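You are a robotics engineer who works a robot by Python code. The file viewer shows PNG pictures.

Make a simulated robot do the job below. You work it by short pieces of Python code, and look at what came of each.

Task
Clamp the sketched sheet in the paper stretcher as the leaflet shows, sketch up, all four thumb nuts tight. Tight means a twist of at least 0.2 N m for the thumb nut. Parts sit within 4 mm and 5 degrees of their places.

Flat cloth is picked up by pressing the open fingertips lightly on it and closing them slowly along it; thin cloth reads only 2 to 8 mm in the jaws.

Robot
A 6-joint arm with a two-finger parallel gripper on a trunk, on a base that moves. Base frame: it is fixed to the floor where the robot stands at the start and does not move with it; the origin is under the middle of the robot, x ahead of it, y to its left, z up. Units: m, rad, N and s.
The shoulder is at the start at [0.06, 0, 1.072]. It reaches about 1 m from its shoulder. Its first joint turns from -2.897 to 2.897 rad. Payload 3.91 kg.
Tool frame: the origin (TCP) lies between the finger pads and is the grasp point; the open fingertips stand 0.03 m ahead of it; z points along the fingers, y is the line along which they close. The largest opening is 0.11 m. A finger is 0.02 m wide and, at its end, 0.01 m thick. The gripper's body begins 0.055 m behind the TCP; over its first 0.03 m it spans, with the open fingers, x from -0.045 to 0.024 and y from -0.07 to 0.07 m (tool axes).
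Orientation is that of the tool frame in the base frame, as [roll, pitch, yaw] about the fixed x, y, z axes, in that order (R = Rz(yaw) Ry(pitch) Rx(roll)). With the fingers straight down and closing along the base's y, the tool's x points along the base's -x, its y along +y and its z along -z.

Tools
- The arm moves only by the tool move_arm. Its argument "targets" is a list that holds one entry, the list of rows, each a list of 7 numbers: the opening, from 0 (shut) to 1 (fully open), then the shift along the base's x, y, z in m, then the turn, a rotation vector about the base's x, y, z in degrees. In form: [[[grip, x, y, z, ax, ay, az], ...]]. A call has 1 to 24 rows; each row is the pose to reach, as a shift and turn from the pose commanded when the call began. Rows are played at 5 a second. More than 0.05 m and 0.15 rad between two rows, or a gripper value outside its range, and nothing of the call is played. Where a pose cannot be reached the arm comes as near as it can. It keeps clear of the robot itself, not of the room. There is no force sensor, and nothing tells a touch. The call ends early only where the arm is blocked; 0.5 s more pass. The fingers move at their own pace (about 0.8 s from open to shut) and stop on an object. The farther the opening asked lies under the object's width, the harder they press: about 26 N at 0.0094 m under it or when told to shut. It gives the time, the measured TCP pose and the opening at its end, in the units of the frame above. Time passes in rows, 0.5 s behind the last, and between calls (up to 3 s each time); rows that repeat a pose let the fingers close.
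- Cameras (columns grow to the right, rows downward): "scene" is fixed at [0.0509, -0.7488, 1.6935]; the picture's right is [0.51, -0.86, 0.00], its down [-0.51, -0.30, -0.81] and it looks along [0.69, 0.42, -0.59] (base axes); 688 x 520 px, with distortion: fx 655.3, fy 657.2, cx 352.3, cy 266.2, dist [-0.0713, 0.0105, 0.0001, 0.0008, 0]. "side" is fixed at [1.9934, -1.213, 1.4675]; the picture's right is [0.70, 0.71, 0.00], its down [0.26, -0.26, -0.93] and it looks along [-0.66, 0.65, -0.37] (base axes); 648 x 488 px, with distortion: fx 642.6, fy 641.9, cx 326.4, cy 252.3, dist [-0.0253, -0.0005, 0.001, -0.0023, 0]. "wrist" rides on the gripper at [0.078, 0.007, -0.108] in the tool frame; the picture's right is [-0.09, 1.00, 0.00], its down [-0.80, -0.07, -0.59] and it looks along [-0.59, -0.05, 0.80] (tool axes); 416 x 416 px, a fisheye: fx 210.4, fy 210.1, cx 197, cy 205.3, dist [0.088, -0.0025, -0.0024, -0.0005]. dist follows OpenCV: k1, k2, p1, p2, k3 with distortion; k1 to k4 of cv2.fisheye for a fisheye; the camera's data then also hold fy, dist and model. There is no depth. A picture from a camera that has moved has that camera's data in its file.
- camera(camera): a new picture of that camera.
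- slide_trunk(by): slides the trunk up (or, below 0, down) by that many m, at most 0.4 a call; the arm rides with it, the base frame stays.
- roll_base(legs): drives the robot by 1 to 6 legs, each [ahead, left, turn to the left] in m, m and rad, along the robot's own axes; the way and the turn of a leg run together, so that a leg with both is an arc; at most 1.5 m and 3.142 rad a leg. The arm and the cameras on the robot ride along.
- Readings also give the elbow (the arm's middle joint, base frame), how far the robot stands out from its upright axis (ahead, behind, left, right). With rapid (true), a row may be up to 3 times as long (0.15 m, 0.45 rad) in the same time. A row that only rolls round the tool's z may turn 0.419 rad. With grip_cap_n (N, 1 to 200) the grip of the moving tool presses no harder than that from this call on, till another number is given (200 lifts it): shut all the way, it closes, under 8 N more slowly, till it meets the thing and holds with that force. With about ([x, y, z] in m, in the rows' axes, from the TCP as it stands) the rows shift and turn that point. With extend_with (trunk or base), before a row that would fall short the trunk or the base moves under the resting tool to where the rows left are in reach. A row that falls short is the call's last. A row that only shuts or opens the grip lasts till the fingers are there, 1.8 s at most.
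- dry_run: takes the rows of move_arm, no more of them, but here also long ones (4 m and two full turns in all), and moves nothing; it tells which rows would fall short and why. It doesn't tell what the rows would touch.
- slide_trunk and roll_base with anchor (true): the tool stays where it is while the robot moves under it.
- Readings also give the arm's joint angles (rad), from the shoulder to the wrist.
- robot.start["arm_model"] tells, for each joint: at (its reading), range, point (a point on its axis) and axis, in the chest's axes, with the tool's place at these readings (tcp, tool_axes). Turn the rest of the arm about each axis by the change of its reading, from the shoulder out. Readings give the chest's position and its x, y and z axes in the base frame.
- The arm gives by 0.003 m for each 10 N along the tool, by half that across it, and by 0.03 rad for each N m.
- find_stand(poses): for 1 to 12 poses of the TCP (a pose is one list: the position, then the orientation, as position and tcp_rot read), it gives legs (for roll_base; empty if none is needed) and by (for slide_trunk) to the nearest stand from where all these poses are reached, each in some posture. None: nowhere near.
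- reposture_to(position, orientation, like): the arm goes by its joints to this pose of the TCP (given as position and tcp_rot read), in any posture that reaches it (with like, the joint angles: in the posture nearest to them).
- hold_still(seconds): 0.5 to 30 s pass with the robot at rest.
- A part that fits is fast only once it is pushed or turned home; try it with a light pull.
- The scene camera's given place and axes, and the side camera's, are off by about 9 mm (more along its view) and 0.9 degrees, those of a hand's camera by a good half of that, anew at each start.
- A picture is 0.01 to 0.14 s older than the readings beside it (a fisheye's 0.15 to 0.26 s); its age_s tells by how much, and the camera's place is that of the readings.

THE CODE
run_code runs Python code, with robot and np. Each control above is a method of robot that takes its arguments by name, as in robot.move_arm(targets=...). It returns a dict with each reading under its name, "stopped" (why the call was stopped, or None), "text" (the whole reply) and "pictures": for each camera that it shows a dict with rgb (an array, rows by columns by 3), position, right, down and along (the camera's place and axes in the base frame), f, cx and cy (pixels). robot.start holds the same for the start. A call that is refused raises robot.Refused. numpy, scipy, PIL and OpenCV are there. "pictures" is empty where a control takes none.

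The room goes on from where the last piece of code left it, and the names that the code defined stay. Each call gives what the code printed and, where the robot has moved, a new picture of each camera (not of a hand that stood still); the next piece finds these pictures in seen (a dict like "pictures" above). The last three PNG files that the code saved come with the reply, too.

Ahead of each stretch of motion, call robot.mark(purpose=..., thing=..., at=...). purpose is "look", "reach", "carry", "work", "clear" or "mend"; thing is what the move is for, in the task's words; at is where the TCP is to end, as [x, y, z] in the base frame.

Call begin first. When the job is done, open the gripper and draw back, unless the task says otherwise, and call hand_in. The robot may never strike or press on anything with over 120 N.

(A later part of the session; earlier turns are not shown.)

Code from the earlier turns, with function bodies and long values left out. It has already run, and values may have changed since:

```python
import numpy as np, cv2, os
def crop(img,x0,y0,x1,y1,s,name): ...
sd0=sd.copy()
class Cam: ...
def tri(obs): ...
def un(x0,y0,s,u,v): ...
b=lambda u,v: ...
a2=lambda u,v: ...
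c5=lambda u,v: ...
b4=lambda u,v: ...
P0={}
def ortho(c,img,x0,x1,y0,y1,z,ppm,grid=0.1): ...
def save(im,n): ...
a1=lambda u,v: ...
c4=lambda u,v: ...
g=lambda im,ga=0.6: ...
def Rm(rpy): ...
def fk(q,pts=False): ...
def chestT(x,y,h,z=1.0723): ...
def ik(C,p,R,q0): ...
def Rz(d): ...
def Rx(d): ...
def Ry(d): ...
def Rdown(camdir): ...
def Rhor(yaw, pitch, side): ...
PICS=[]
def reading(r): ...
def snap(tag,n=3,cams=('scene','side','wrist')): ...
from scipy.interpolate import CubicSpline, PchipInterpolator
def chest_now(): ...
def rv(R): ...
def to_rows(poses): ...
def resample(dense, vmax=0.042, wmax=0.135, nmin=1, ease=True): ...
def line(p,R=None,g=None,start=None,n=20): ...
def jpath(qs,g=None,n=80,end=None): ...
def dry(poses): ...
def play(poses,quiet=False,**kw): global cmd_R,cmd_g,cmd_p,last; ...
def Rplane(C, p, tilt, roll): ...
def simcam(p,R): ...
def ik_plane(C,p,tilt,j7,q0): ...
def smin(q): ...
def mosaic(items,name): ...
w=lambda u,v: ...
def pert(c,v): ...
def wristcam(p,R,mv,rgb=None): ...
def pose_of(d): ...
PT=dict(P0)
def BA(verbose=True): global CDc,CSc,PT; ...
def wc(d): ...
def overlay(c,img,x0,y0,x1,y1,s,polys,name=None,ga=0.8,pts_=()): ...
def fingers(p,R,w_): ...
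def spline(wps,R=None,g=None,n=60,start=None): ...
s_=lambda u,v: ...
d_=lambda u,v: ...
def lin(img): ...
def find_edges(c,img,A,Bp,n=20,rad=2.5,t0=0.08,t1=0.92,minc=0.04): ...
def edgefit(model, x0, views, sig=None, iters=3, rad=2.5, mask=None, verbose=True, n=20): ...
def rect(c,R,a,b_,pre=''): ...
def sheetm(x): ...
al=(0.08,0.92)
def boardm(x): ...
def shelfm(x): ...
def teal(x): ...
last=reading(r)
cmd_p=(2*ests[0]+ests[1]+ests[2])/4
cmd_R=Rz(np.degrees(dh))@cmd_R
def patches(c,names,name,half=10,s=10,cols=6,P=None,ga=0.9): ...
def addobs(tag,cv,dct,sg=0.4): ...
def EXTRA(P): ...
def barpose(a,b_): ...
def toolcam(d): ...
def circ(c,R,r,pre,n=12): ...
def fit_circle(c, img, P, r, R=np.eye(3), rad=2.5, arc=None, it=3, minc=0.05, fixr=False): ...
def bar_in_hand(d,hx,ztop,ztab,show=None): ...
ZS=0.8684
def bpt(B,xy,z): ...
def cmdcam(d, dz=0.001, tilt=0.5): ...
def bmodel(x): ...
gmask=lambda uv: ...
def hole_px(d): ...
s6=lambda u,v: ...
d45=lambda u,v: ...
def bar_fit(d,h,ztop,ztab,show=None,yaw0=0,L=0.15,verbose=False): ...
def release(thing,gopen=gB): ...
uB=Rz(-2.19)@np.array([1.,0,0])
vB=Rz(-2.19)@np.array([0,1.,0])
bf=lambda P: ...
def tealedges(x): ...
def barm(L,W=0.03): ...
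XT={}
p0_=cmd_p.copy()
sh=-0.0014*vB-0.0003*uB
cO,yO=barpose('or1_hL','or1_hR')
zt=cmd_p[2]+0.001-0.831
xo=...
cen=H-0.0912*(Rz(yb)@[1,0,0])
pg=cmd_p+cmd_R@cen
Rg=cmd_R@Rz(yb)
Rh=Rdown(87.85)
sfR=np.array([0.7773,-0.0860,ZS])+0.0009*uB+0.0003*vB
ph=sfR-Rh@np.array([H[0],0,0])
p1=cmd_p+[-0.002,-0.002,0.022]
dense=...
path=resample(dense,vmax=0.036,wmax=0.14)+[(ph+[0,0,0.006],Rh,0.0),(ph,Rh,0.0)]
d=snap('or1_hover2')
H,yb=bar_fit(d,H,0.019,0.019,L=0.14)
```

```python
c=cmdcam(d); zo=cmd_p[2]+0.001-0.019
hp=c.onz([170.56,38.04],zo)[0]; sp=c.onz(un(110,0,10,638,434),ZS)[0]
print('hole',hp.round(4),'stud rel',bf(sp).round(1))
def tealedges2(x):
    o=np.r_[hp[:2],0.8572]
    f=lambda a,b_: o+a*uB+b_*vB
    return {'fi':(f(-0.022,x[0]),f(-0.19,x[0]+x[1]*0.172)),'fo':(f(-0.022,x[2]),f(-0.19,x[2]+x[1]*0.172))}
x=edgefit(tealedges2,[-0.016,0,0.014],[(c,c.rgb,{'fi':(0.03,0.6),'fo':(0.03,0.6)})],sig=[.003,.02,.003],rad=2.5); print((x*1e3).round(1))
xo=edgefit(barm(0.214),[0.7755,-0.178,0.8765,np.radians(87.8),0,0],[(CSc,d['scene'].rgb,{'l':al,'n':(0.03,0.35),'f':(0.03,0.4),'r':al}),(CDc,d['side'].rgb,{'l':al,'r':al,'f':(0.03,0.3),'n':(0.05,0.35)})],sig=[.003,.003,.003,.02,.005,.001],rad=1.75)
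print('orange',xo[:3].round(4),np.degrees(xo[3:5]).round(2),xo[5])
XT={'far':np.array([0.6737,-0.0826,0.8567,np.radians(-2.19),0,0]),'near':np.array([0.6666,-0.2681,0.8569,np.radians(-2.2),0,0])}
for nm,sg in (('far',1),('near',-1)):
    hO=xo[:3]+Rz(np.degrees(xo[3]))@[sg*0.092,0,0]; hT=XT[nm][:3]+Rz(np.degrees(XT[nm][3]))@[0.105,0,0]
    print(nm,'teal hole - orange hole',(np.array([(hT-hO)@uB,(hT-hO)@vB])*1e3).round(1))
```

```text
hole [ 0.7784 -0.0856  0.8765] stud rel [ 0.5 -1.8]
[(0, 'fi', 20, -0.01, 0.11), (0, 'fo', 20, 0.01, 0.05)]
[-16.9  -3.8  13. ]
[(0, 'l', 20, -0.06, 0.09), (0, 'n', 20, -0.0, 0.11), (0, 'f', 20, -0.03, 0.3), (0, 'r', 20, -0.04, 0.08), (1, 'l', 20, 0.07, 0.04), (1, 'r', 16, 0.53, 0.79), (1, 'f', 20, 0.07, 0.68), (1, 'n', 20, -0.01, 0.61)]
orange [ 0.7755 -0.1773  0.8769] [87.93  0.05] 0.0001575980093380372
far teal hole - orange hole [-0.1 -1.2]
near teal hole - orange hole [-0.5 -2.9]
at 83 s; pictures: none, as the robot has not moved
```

```python
p1=cmd_p+0.0003*uB-0.0022*vB
play([(p1,cmd_R,0.0),(p1+[0,0,-0.003],cmd_R,0.0),(p1+[0,0,-0.0075],cmd_R,0.0),(p1+[0,0,-0.0115],cmd_R,0.0)]); d=snap('or1_in')
H_,yb_=bar_fit(d,H,0.019,0.019,L=0.14)
c=cmdcam(d); zo=cmd_p[2]+0.001-0.019; hp=c.onz([170.56,38.04],zo)[0]
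x=edgefit(tealedges2,[-0.015,0,0.015],[(c,c.rgb,{'fi':(0.03,0.6),'fo':(0.03,0.6)})],sig=[.003,.02,.003],rad=2.5); print((x*1e3).round(1))
xo=edgefit(barm(0.214),[0.7755,-0.1795,0.865,np.radians(87.8),0,0],[(CSc,d['scene'].rgb,{'l':al,'n':(0.03,0.35),'f':(0.03,0.4),'r':al}),(CDc,d['side'].rgb,{'l':al,'f':(0.03,0.3),'n':(0.05,0.35)})],sig=[.003,.003,.003,.02,.005,.001],rad=1.75)
print('orange',xo[:3].round(4),np.degrees(xo[3:5]).round(2),xo[5])
for nm,sg in (('far',1),('near',-1)):
    hO=xo[:3]+Rz(np.degrees(xo[3]))@[sg*0.092,0,0]; hT=XT[nm][:3]+Rz(np.degrees(XT[nm][3]))@[0.105,0,0]
    print(nm,'teal hole - orange hole',(np.array([(hT-hO)@uB,(hT-hO)@vB])*1e3).round(1))
crop(g(d['wrist'].rgb,0.7),110,0,230,80,10,'a.png')
crop(g(d['scene'].rgb,0.8),225,285,365,385,8,'b.png')
```

```text
t 83.8 cmd [ 0.775  -0.1802  0.883 ] err mm [ 1.1 -0.1  1. ] rot mrad [-3. -0. -6.] g 0.0291 q [-0.377  0.777  0.     1.754  0.002  0.613 -2.737] trunk [-0.487, 0.053] None ["joints allow a turn about the tool's z of: [5.76, -0.175]"]
edge y 0.0000 yaw 0.03 deg width 0.0298 | hole [0.0923 0.0004 0.019 ] r 0.0037 40 0.13 px [171.06  38.41]
[(0, 'fi', 20, -0.01, 0.07), (0, 'fo', 18, 0.01, 0.06)]
[-14.3  -1.1  15. ]
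[(0, 'l', 20, 0.0, 0.23), (0, 'n', 20, 0.02, 0.09), (0, 'f', 20, -0.07, 0.15), (0, 'r', 20, -0.01, 0.11), (1, 'l', 20, 0.12, 0.04), (1, 'f', 20, 0.13, 0.36), (1, 'n', 20, -0.0, 0.34)]
orange [ 0.7759 -0.1804  0.8658] [87.82 -0.14] 0.00019379957935855655
far teal hole - orange hole [-0.9  1.8]
near teal hole - orange hole [-0.9  0.1]
at 84 s; pictures: scene, wrist, side, a.png, b.png
```

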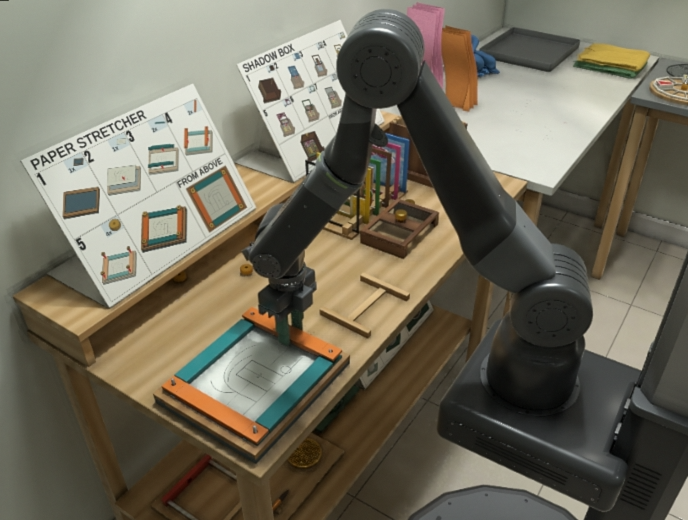

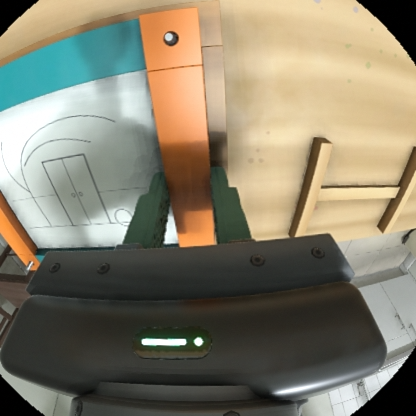

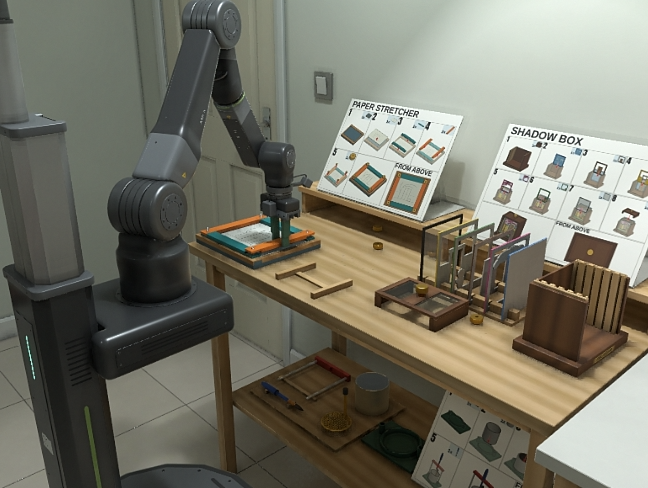

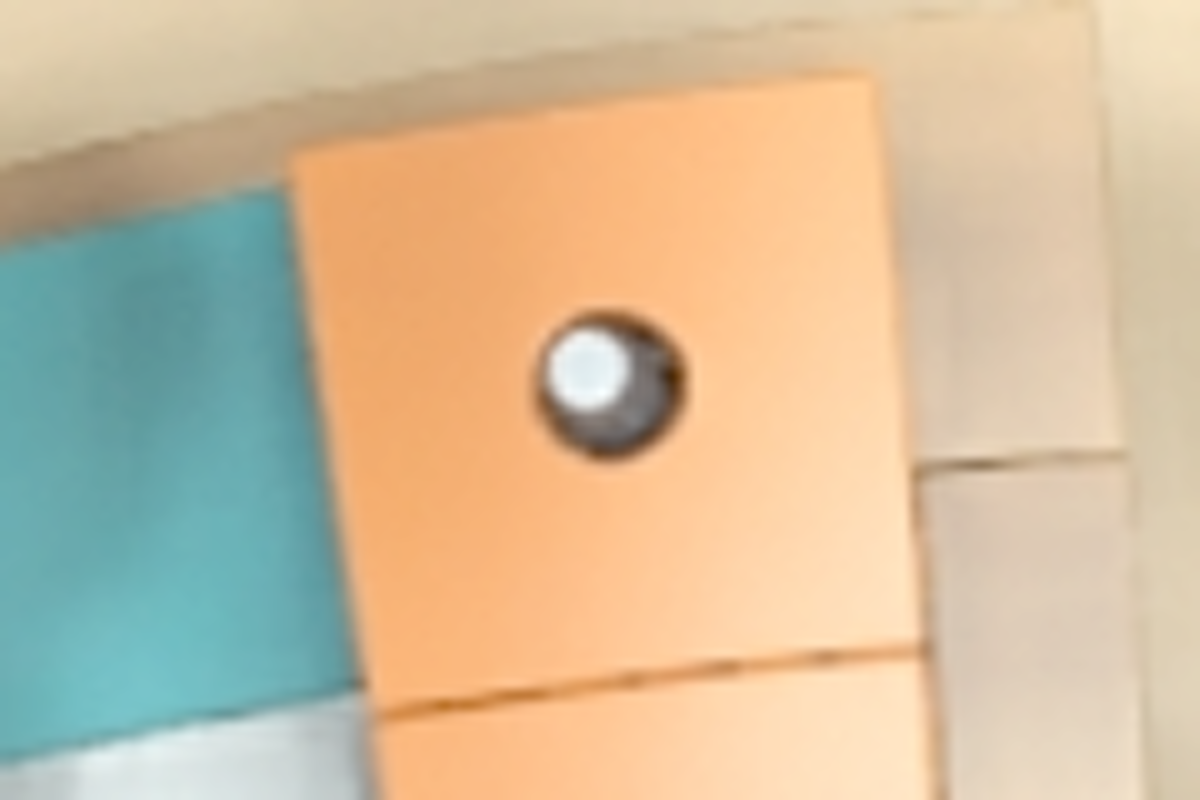

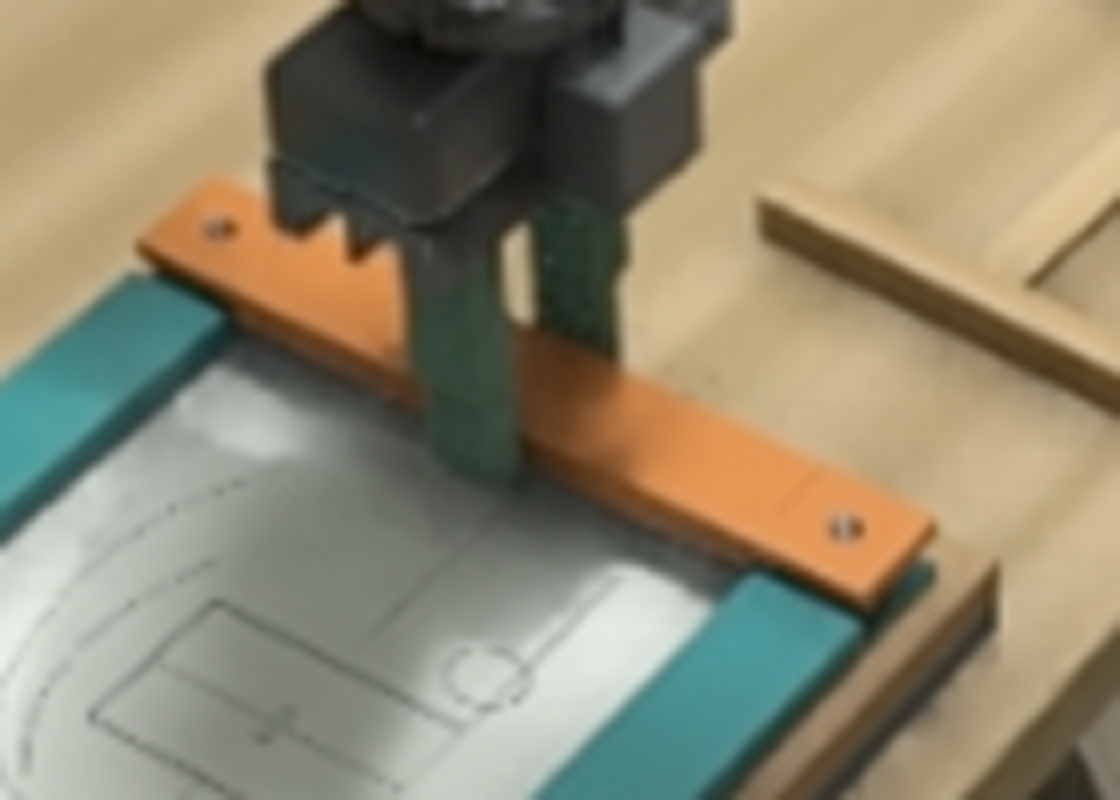

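```python
p1=cmd_p+0.0004*vB; pz=p1.copy(); pz[2]=0.8747
play([(p1+[0,0,-0.0015],cmd_R,0.0),(p1+[0,0,-0.005],cmd_R,0.0),(pz,cmd_R,0.0)]); d=snap('or1_down')
xo=edgefit(barm(0.214),[0.7759,-0.18,0.8575,np.radians(87.8),0,0],[(CSc,d['scene'].rgb,{'l':al,'n':(0.03,0.35),'f':(0.15,0.4),'r':al}),(CDc,d['side'].rgb,{'l':al,'f':(0.15,0.3),'n':(0.05,0.35)})],sig=[.003,.003,.003,.02,.03,.001],rad=1.75)
print('orange',xo[:3].round(4),np.degrees(xo[3:5]).round(2),xo[5])
crop(g(d['wrist'].rgb,0.7),110,0,230,80,10,'a.png')
crop(g(d['scene'].rgb,0.8),225,285,365,385,8,'b.png')
crop(g(d['side'].rgb,0.8),230,205,330,275,12,'c.png')
```

```text
t 84.7 cmd [ 0.775  -0.1798  0.8747] err mm [ 1.  -0.5  2.2] rot mrad [-2. -1. -6.] g 0.0291 q [-0.377  0.794  0.     1.756  0.002  0.593 -2.737] trunk [-0.487, 0.053] None ["joints allow a turn about the tool's z of: [5.76, -0.175]"]
[(0, 'l', 20, 0.02, 0.14), (0, 'n', 20, -0.01, 0.13), (0, 'f', 20, 0.01, 0.09), (0, 'r', 17, -0.04, 0.17), (1, 'l', 20, 0.03, 0.06), (1, 'f', 20, 0.0, 0.07), (1, 'n', 20, 0.0, 0.08)]
orange [ 0.7751 -0.1802  0.8581] [88.48  0.07] 0.00046835346789041984
at 85 s; pictures: scene, wrist, side, a.png, b.png, c.png
```

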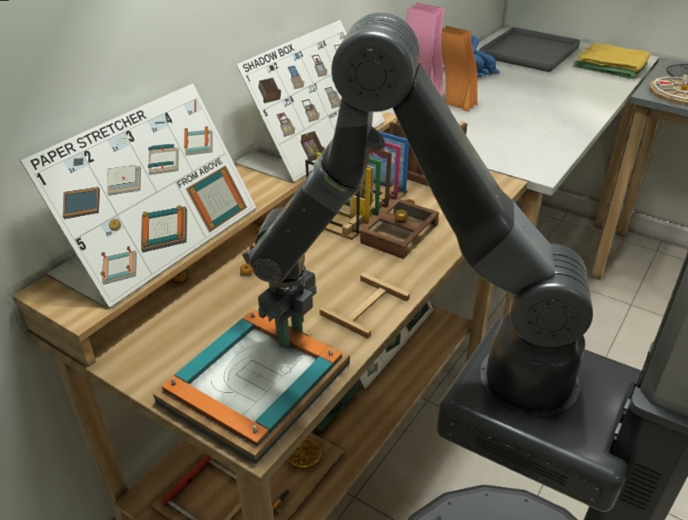

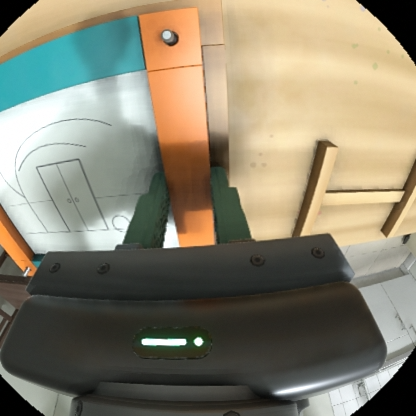

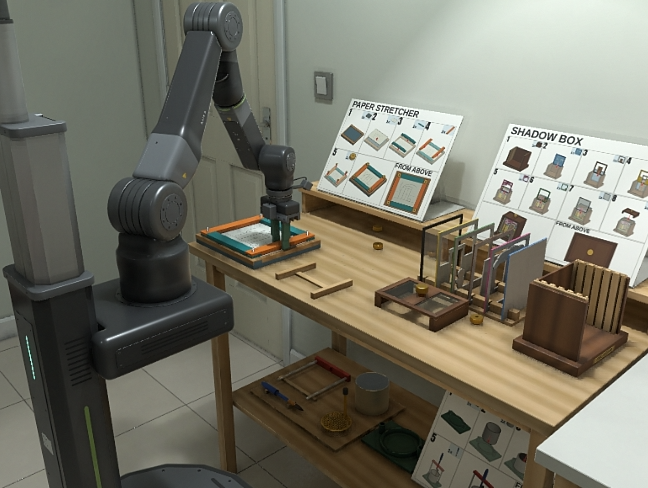

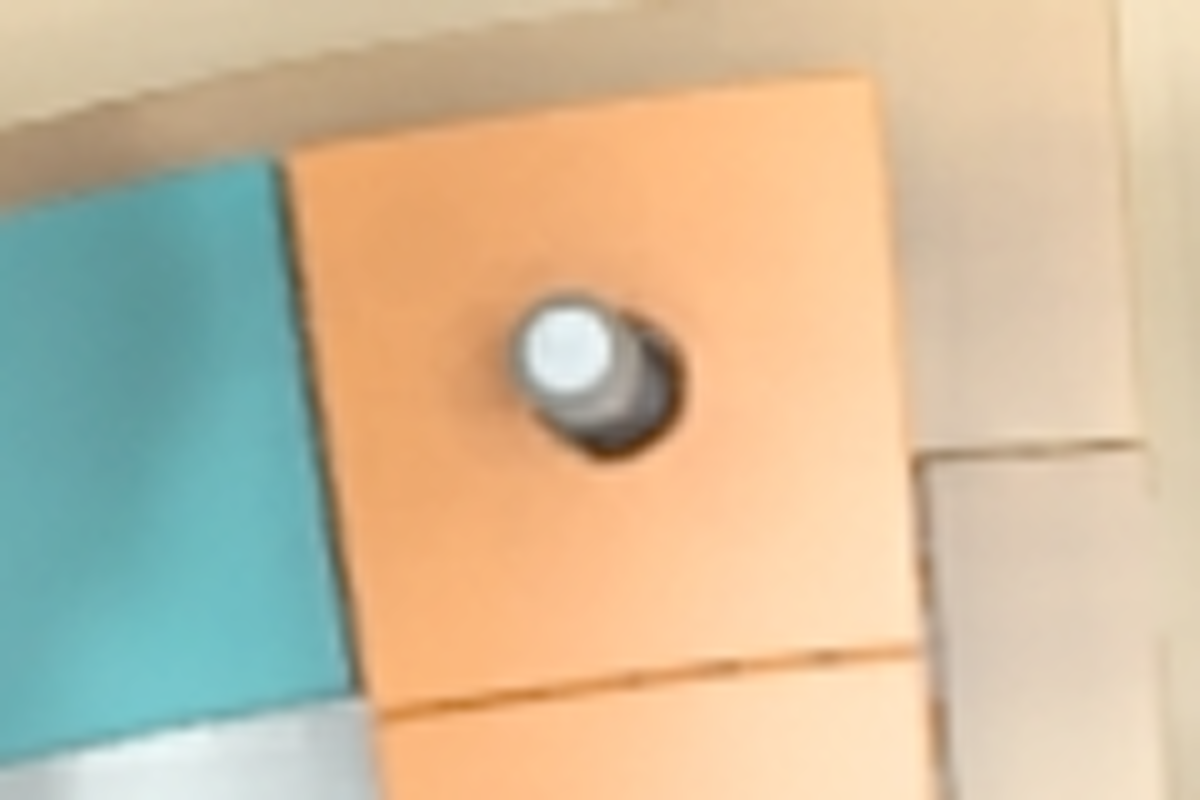

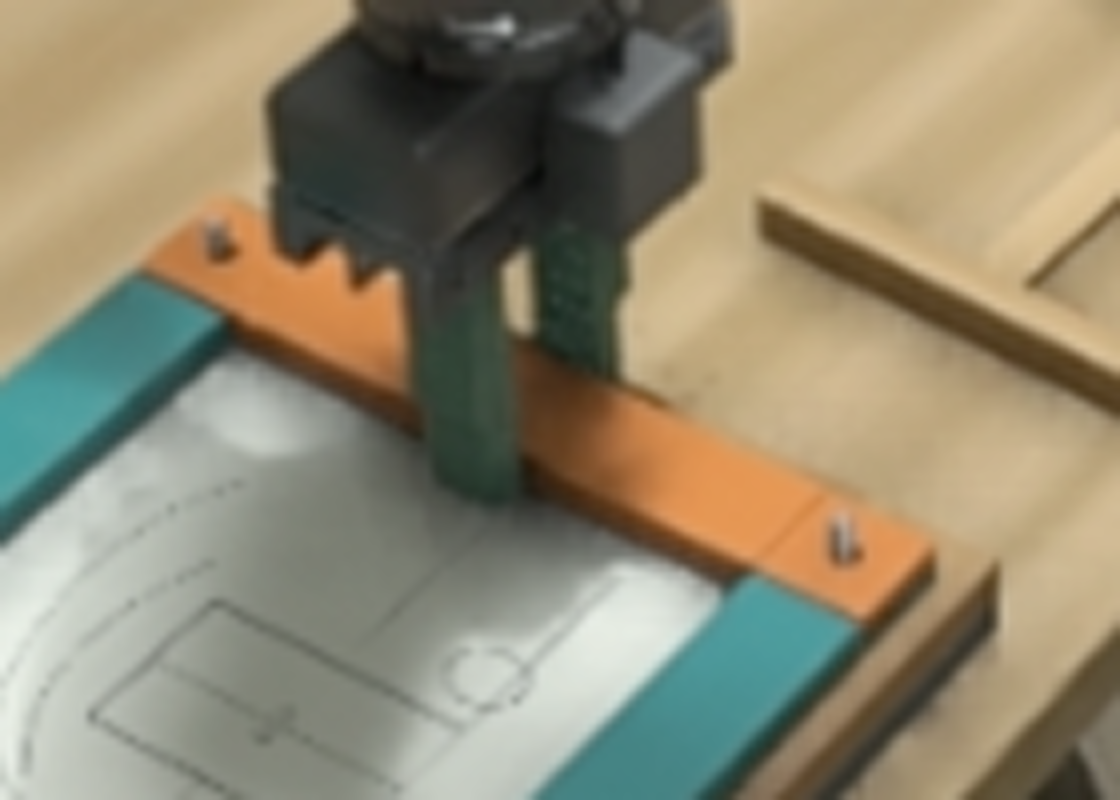

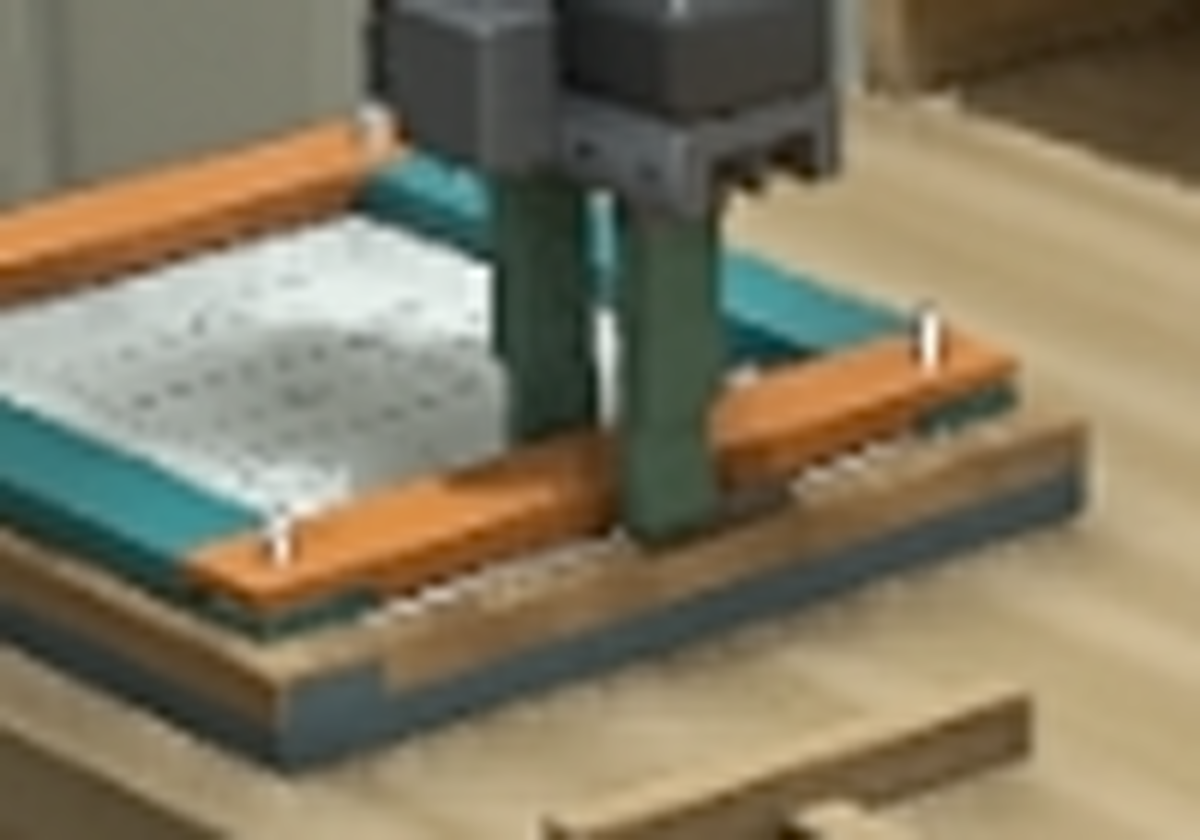

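```python
TAG={x['tag']:i for i,x in enumerate(PICS)}
PT['nutC']=P0['nutC']+[0.006,0.006,-0.009]
tiles=[]
for tag,k in (('V2','nutA'),('or2_hover','nutA'),('or1_hover','nutC'),('teal1_grip','nutB'),('sheet_lift','nutA'),('sheet_lift','nutC')):
    dd=PICS[TAG[tag]]; c=wc(dd); uv=c.proj(PT[k])[0]; x0=max(0,int(uv[0])-25); y0=max(0,int(uv[1])-25); print(tag,k,x0,y0)
    tiles.append(cv2.resize(g(c.rgb,0.6)[y0:y0+50,x0:x0+50],None,fx=8,fy=8,interpolation=cv2.INTER_CUBIC))
save(np.vstack([np.hstack(tiles[:3]),np.hstack(tiles[3:])]),'a.png')
mosaic([(g(sd0,0.6),462,305,30,28,16),(g(sd0,0.6),363,232,30,28,16)],'b.png')
c=wc(PICS[TAG['V2']]); print(fit_circle(c,c.rgb,PT['nutA'],0.0135),fit_circle(c,c.rgb,PT['nutA'],0.003))
```

```text
V2 nutA 122 27
or2_hover nutA 36 198
or1_hover nutC 1 85
teal1_grip nutB 0 54
sheet_lift nutA 196 92
sheet_lift nutC 189 31
(array([0.92141137, 0.04565289, 0.83276053]), np.float64(0.012898127313653251), 40, np.float64(0.04001840967380807)) (array([0.92153471, 0.04587632, 0.83276053]), np.float64(0.003022295436694296), 40, np.float64(0.031015372640342317))
at 85 s; pictures: a.png, b.png
```

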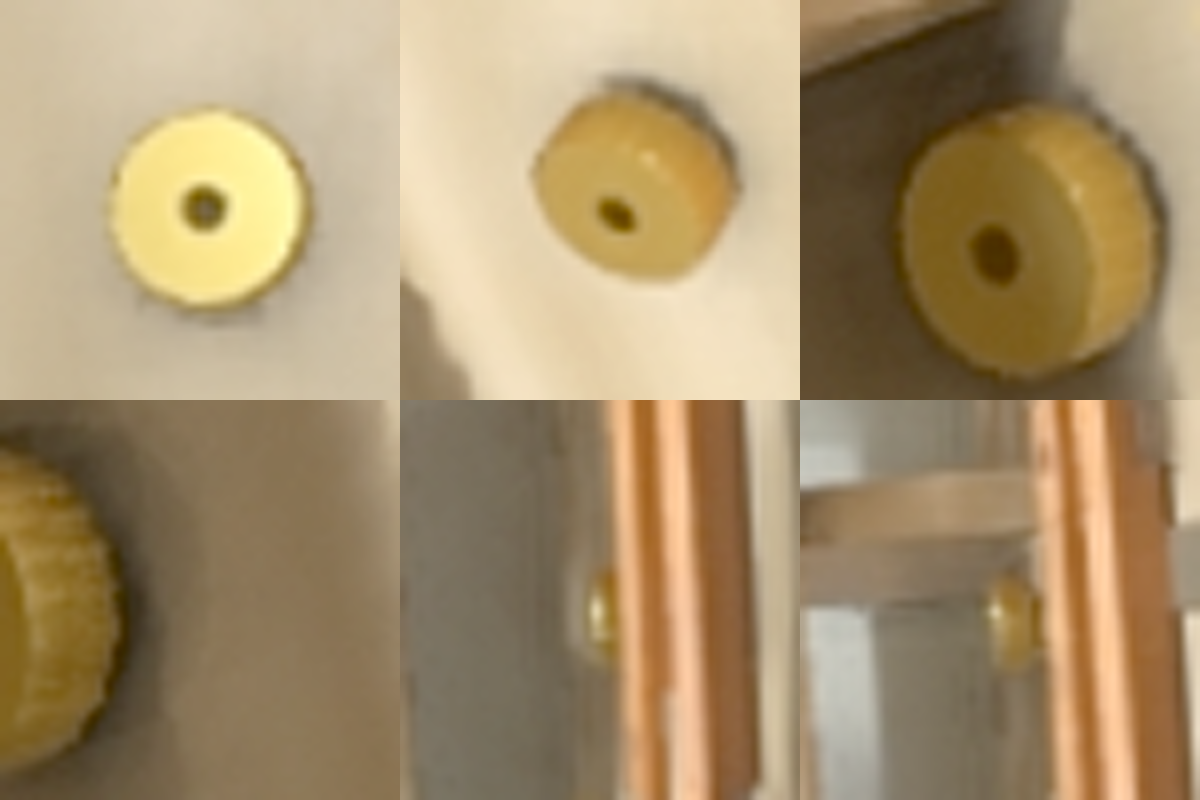

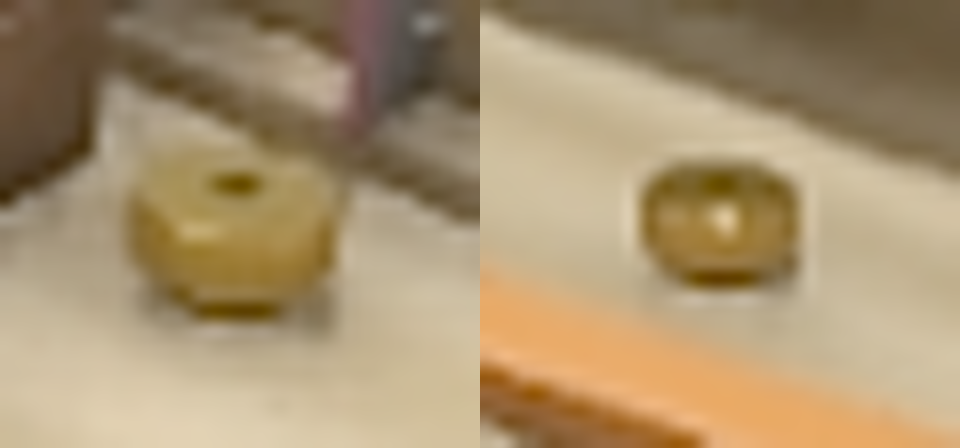

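```python
cA=cmdcam(PICS[TAG['V2']]); cB=cmdcam(PICS[TAG['or2_hover']],dz=0.0015); cC=cmdcam(PICS[TAG['or1_hover']],dz=0.0015)
print(tri([(cA,un(122,27,8,204,208)),(cB,un(36,198,8,216,213))]))
print(tri([(cA,un(122,27,8,204,208)),(CDc,un(363,232,16,716-480,183))]))
print('D',tri([(CSc,s6(689,608)),(CDc,un(462,305,16,236,184))]))
print('C',cC.onz(un(1,85,8,196,252),0.835),tri([(cC,un(1,85,8,196,252)),(CSc,b(458,117))]))
print('div',cC.onz([(36,88),(33,62)],0.819))
print('B',CSc.onz(un(0,250,5,896,119),0.835),CDc.onz(c5(987,135),0.835))
crop(g(PICS[-1]['scene'].rgb,0.5),165,260,205,295,16,'a.png')
crop(g(PICS[-1]['side'].rgb,0.5),360,215,400,255,16,'b.png')
```

```text
(array([0.92056272, 0.04580066, 0.83342477]), [array([1.1, 0.5]), array([-1.2, -0.4])])
(array([0.92094899, 0.04640159, 0.83444753]), [array([0.3, 0.2]), array([ 0.2, -0. ])])
D (array([ 1.35602716, -0.13444157,  0.83556935]), [array([0.1, 0.1]), array([ 0.1, -0.1])])
C [[1.05890781 0.10863123 0.835     ]] (array([1.05907169, 0.10575039, 0.83671201]), [array([ 1.1, -0.5]), array([-0.3, -0.3])])
div [[1.07815587 0.10081008 0.819     ]
 [1.09976508 0.09627526 0.819     ]]
B [[0.82581002 0.1541416  0.835     ]] [[0.83284981 0.14629547 0.835     ]]
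at 85 s; pictures: a.png, b.png
```

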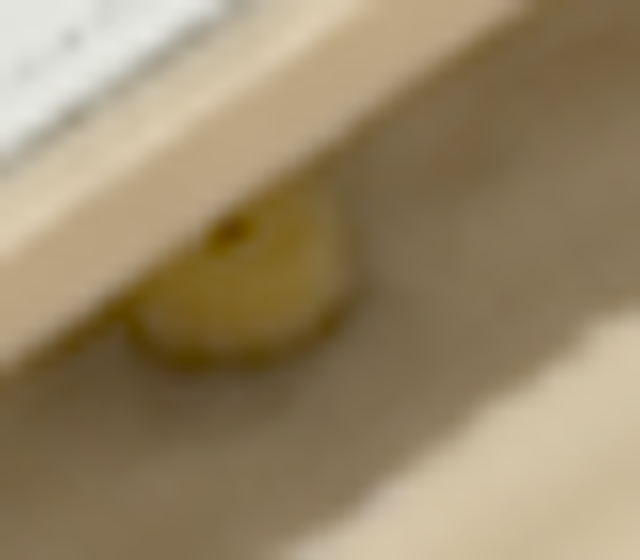

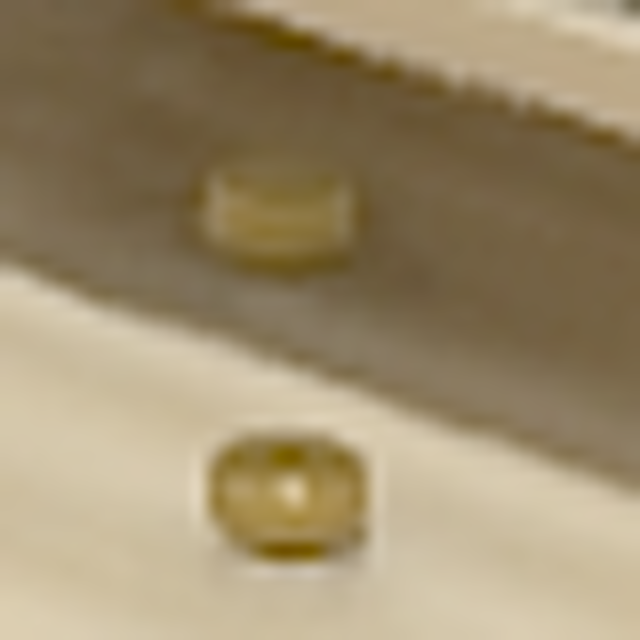

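```python
def Rtilt(camaz,tilt):
    # camera side at azimuth camaz; positive tilt leans the hand's body toward the camera side
    return Rz(camaz)@Ry(tilt)@np.diag([1.,-1,-1])
gN=0.044/0.11
play(release('second orange bar',gN),quiet=True)
nA=np.array([0.9202,0.0468,0.828]); RA=Rtilt(-92,10); print(RA[:,2])
pg=nA-0.023*RA[:,2]
robot.mark(purpose='reach',thing='first thumb nut',at=pg.tolist())
dense=spline([cmd_p+[0.03,0.03,0.02],pg+[-0.03,-0.07,0.075],pg-0.04*RA[:,2]],R=Rtilt(-91,10))
# turn the short way the wrist allows: through the +x side
n=len(dense); dense=[(p,Rtilt(87.85+(-92-87.85)*i/(n-1),10*i/(n-1)),g_) for i,(p,R,g_) in enumerate(dense)]
dense+=line(pg-0.028*RA[:,2],start=dense[-1],n=4)[1:]
path=resample(dense,vmax=0.046,wmax=0.148); print(len(path))
play(path); d=snap('nutA_hover')
c=cmdcam(d,dz=0.0012)
h=fit_circle(c,c.rgb,np.r_[nA[:2],0.8348],0.003,rad=3,fixr=True); print(h)
overlay(c,c.rgb,130,100,260,230,8,[(v,(255,0,0)) for v in circ(h[0],np.eye(3),0.003,'h').values()]+[(v,(255,0,0)) for v in circ(h[0],np.eye(3),0.013,'h',24).values()],'a.png')
crop(g(d['scene'].rgb,0.8),140,290,365,465,5,'b.png')
```

```text
[ 0.00606023  0.1735424  -0.98480775]
23
t 91.4 cmd [0.9199 0.0379 0.8782] err mm [-0.5 -0.1  0.5] rot mrad [-2. -2. -6.] g 0.0443 q [-0.04   1.037  0.     1.168 -0.019  0.764  0.079] trunk [-0.487, 0.053] None ["joints allow a turn about the tool's z of: [2.793, -2.967]"]
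(array([0.92238594, 0.0467152 , 0.8348    ]), np.float64(0.003000208526462947), 40, np.float64(0.11852186241436509))
at 91 s; pictures: scene, wrist, side, a.png, b.png
```

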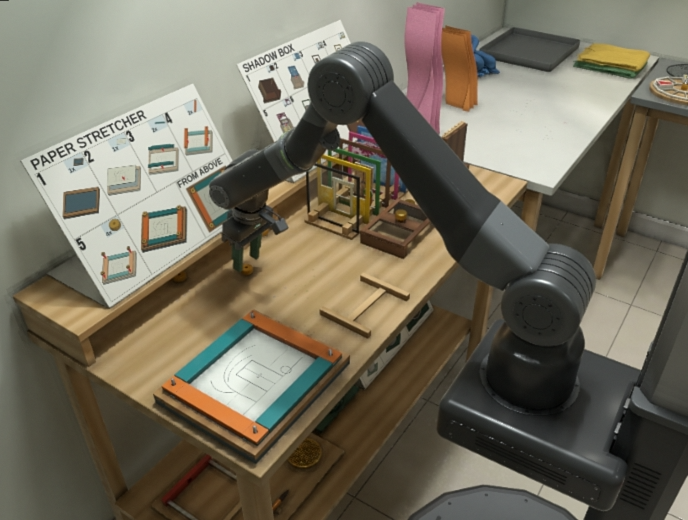

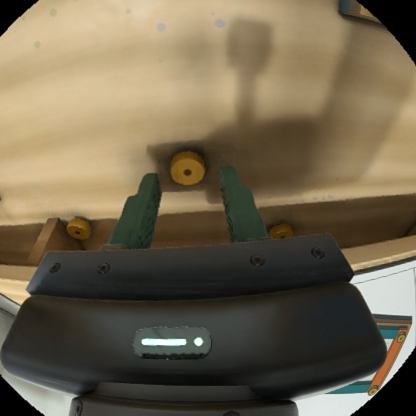

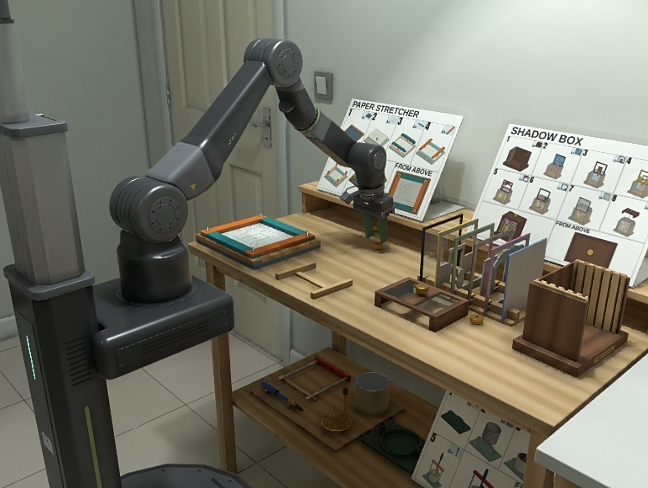

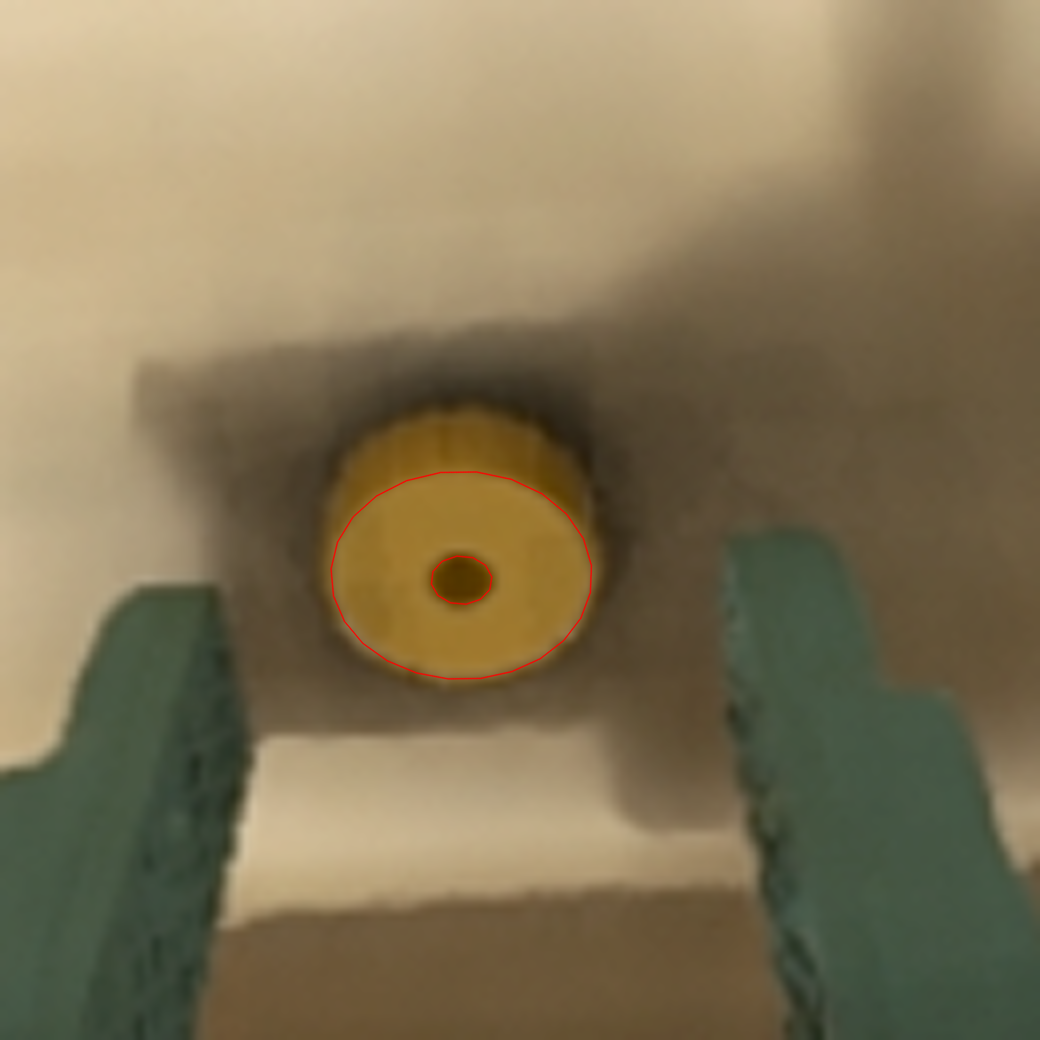

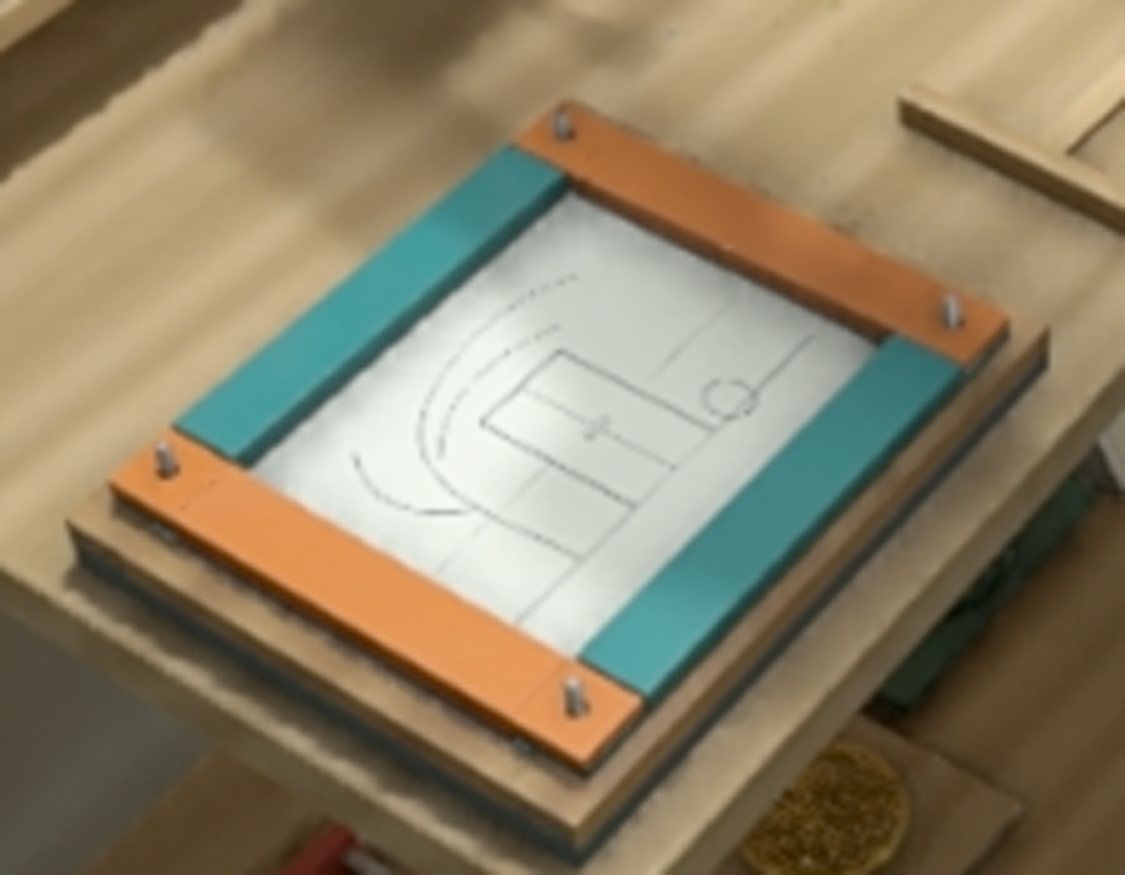

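```python
nA=np.array([0.9222,0.0467,0.8272]); pg=nA-0.023*RA[:,2]
robot.mark(purpose='reach',thing='first thumb nut',at=pg.tolist())
play(resample(spline([pg-0.014*RA[:,2],pg]),vmax=0.014)+[(pg,RA,0.0)]); d=snap('nutA_grip')
def nut_in_hand(d,guess,Rn,show=None):
    # guess: hole centre on the top face in tool axes; Rn: nut's axes in tool axes
    c=toolcam(d); h=fit_circle(c,c.rgb,guess,0.003,R=Rn,rad=3.5,fixr=True); h=fit_circle(c,c.rgb,h[0],0.003,R=Rn,rad=2)
    if show: overlay(c,c.rgb,145,140,235,230,10,[(v,(255,0,0)) for v in circ(h[0],Rn,0.003,'h').values()]+[(v,(255,0,0)) for v in circ(h[0],Rn,0.013,'h',24).values()]+[(v,(0,255,0)) for v in circ(h[0]-0.011*Rn[:,2],Rn,0.014,'h',24).values()],show)
    print('nut top in tool',h[0].round(4),'r %.4f'%h[1],h[2],'px',c.proj(h[0])[0].round(2)); return h[0]
RnA=RA.T.copy(); gA=RA.T@(np.r_[nA[:2],0.8348]-cmd_p-[0,0,0.001]); print(gA)
NT=nut_in_hand(d,gA,RnA,'a.png')
assert 0.024<last['g']<0.029
C=chest_now()
snL=np.array([0.7705,-0.2704,ZS])-0.2103*uB+[0.0005,0.0003,0]; print(snL)
for az in (88,60,0,-90,-180,-200):
    R=Rtilt(az,10); q,e=ik(C,snL+[0,0,0.016]-R@NT,R,[-0.87,0.8,0,1.7,0,0.6,np.radians(-41-az)]); print(az,q.round(2),round(e,5))
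```

```text
t 93.4 cmd [0.9221 0.0427 0.8499] err mm [ 0.8 -0.1  1.3] rot mrad [-2. -7. -3.] g 0.0251 q [-0.037  1.091  0.     1.147 -0.028  0.731  0.077] trunk [-0.487, 0.053] None ["joints allow a turn about the tool's z of: [2.793, -2.967]"]
[-0.00114608  0.          0.01650027]
nut top in tool [0.0002 0.     0.0163] r 0.0031 40 px [189.08 189.97]
[ 0.5608536  -0.26206372  0.8684    ]
88 [-0.82  0.81  0.    1.56  0.17  0.89 -2.41] 0.0
60 [-0.8   0.79  0.    1.6   0.23  0.81 -2.  ] 0.0
0 [-0.82  0.74  0.    1.72  0.23  0.56 -0.95] 0.0
-90 [-0.95  0.75  0.    1.82 -0.3   0.49  1.19] 0.0
-180 [-0.93  0.81  0.    1.62 -0.14  0.85  2.59] 0.0
-200 [-0.91  0.82  0.    1.59 -0.07  0.9   2.87] 0.0
at 93 s; pictures: scene, wrist, side, a.png
```

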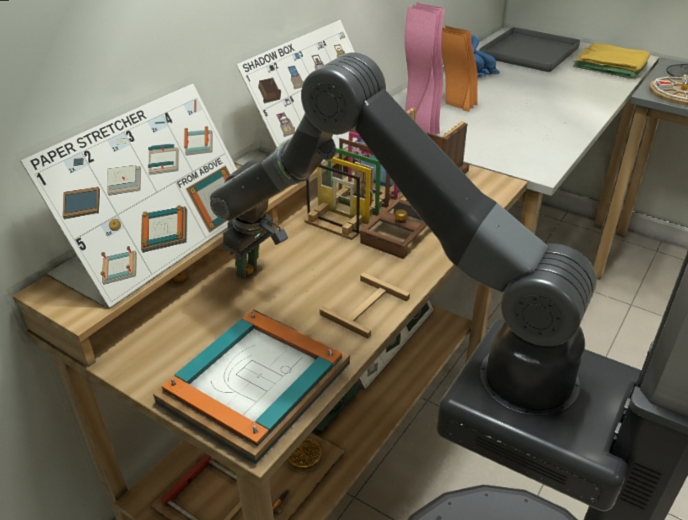

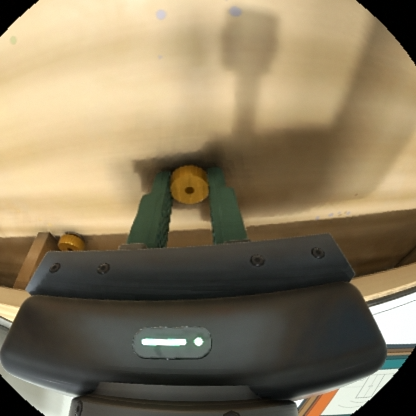

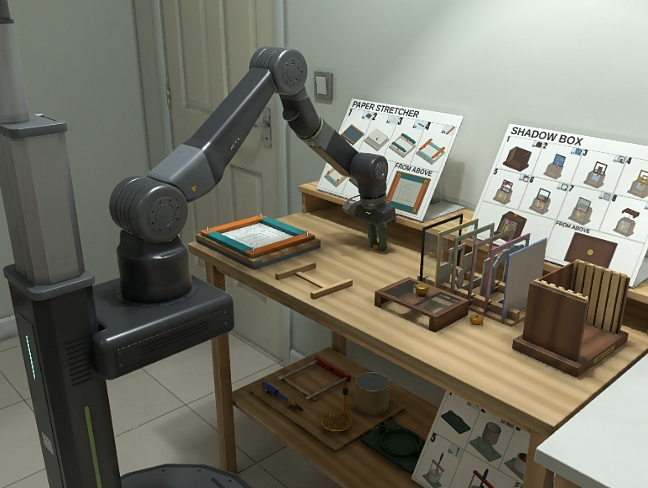

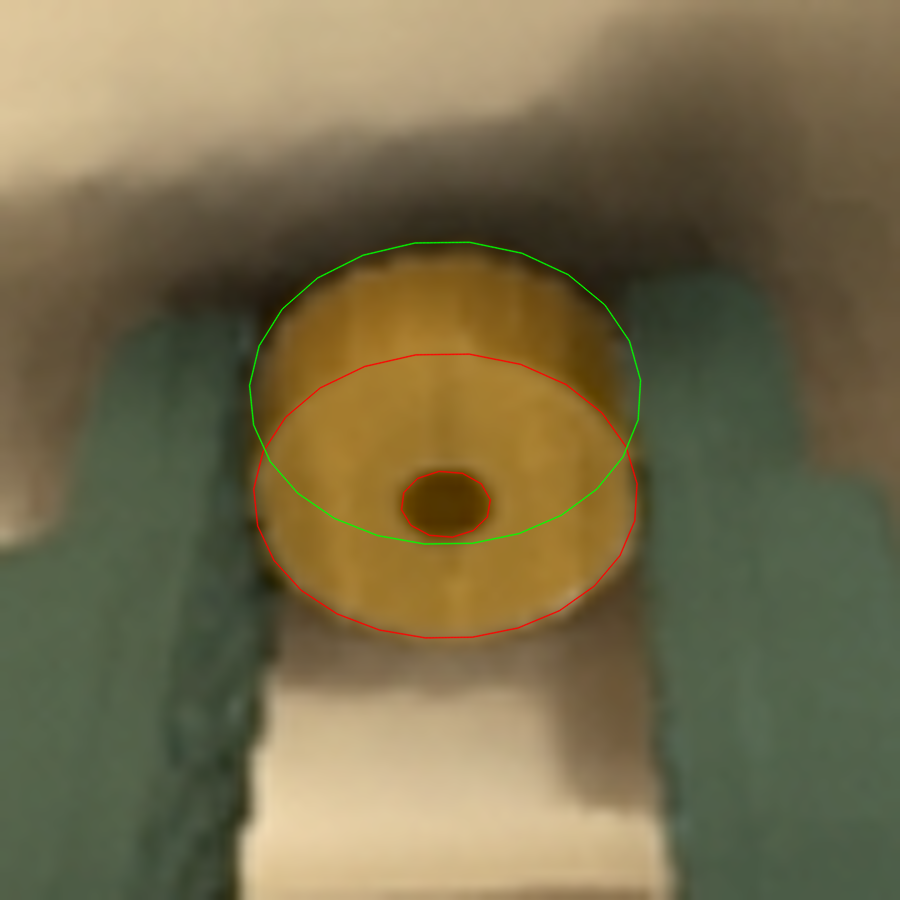

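```python
NH=0.0158
def carry_nut(wps,az0,az1,tilt,NT,n=80,lead=0.12,tail=0.04):
    # wps: places of the nut's top centre
    P=np.array([cmd_p+cmd_R@NT]+[np.array(w_) for w_ in wps]); u=np.r_[0,np.cumsum(np.linalg.norm(np.diff(P,axis=0),axis=1))]; u/=u[-1]
    f=PchipInterpolator(u,P); out=[]
    for t in np.linspace(0,1,n):
        s_=np.clip((t-lead)/(1-lead-tail),0,1); R=Rtilt(az0+(az1-az0)*s_,tilt); out.append((f(t)-R@NT,R,0.0))
    return out
n0=cmd_p+cmd_R@NT; top=snL+[0,0,NH+0.022-0.001]
robot.mark(purpose='carry',thing='first thumb nut',at=(snL+[0,0,NH]-Rtilt(88,10)@NT).tolist())
path=resample(carry_nut([n0+[0,-0.008,0.03],n0+[-0.04,-0.06,0.07],top+[0.06,0.05,0.012],top],-92,88,10,NT),vmax=0.04,wmax=0.148); print(len(path))
play(path); d=snap('nutA_over')
NT2=nut_in_hand(d,NT,RnA)
c=cmdcam(d,dz=0.001)
overlay(c,c.rgb,140,110,240,220,10,[(v,(255,0,0)) for v in circ(snL,np.eye(3),0.0022,'h').values()]+[(v,(255,0,0)) for v in circ(np.r_[snL[:2],0.8572],np.eye(3),0.004,'h').values()],'a.png')
crop(g(d['scene'].rgb,0.7),225,385,285,450,14,'b.png')
crop(g(d['side'].rgb,0.7),185,195,235,245,16,'c.png')
```

```text
25
t 96.4 cmd [ 0.7558 -0.1181  0.9306] err mm [ 1.3 -2.6 -1. ] rot mrad [-1. -2. -2.] g 0.0251 q [-0.3    0.757  0.     1.538  0.23   0.803 -1.407] trunk [-0.487, 0.053] None ["joints allow a turn about the tool's z of: [4.363, -1.571]"]
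t 99.3 cmd [ 0.5609 -0.2594  0.9213] err mm [-0.9 -2.5 -0.2] rot mrad [-3.  2. -5.] g 0.0251 q [-0.822  0.77   0.     1.557  0.166  0.937 -2.403] trunk [-0.487, 0.053] None ["joints allow a turn about the tool's z of: [5.411, -0.524]"]
nut top in tool [0.0002 0.     0.0163] r 0.0031 40 px [189.08 189.95]
at 99 s; pictures: scene, wrist, side, a.png, b.png, c.png
```

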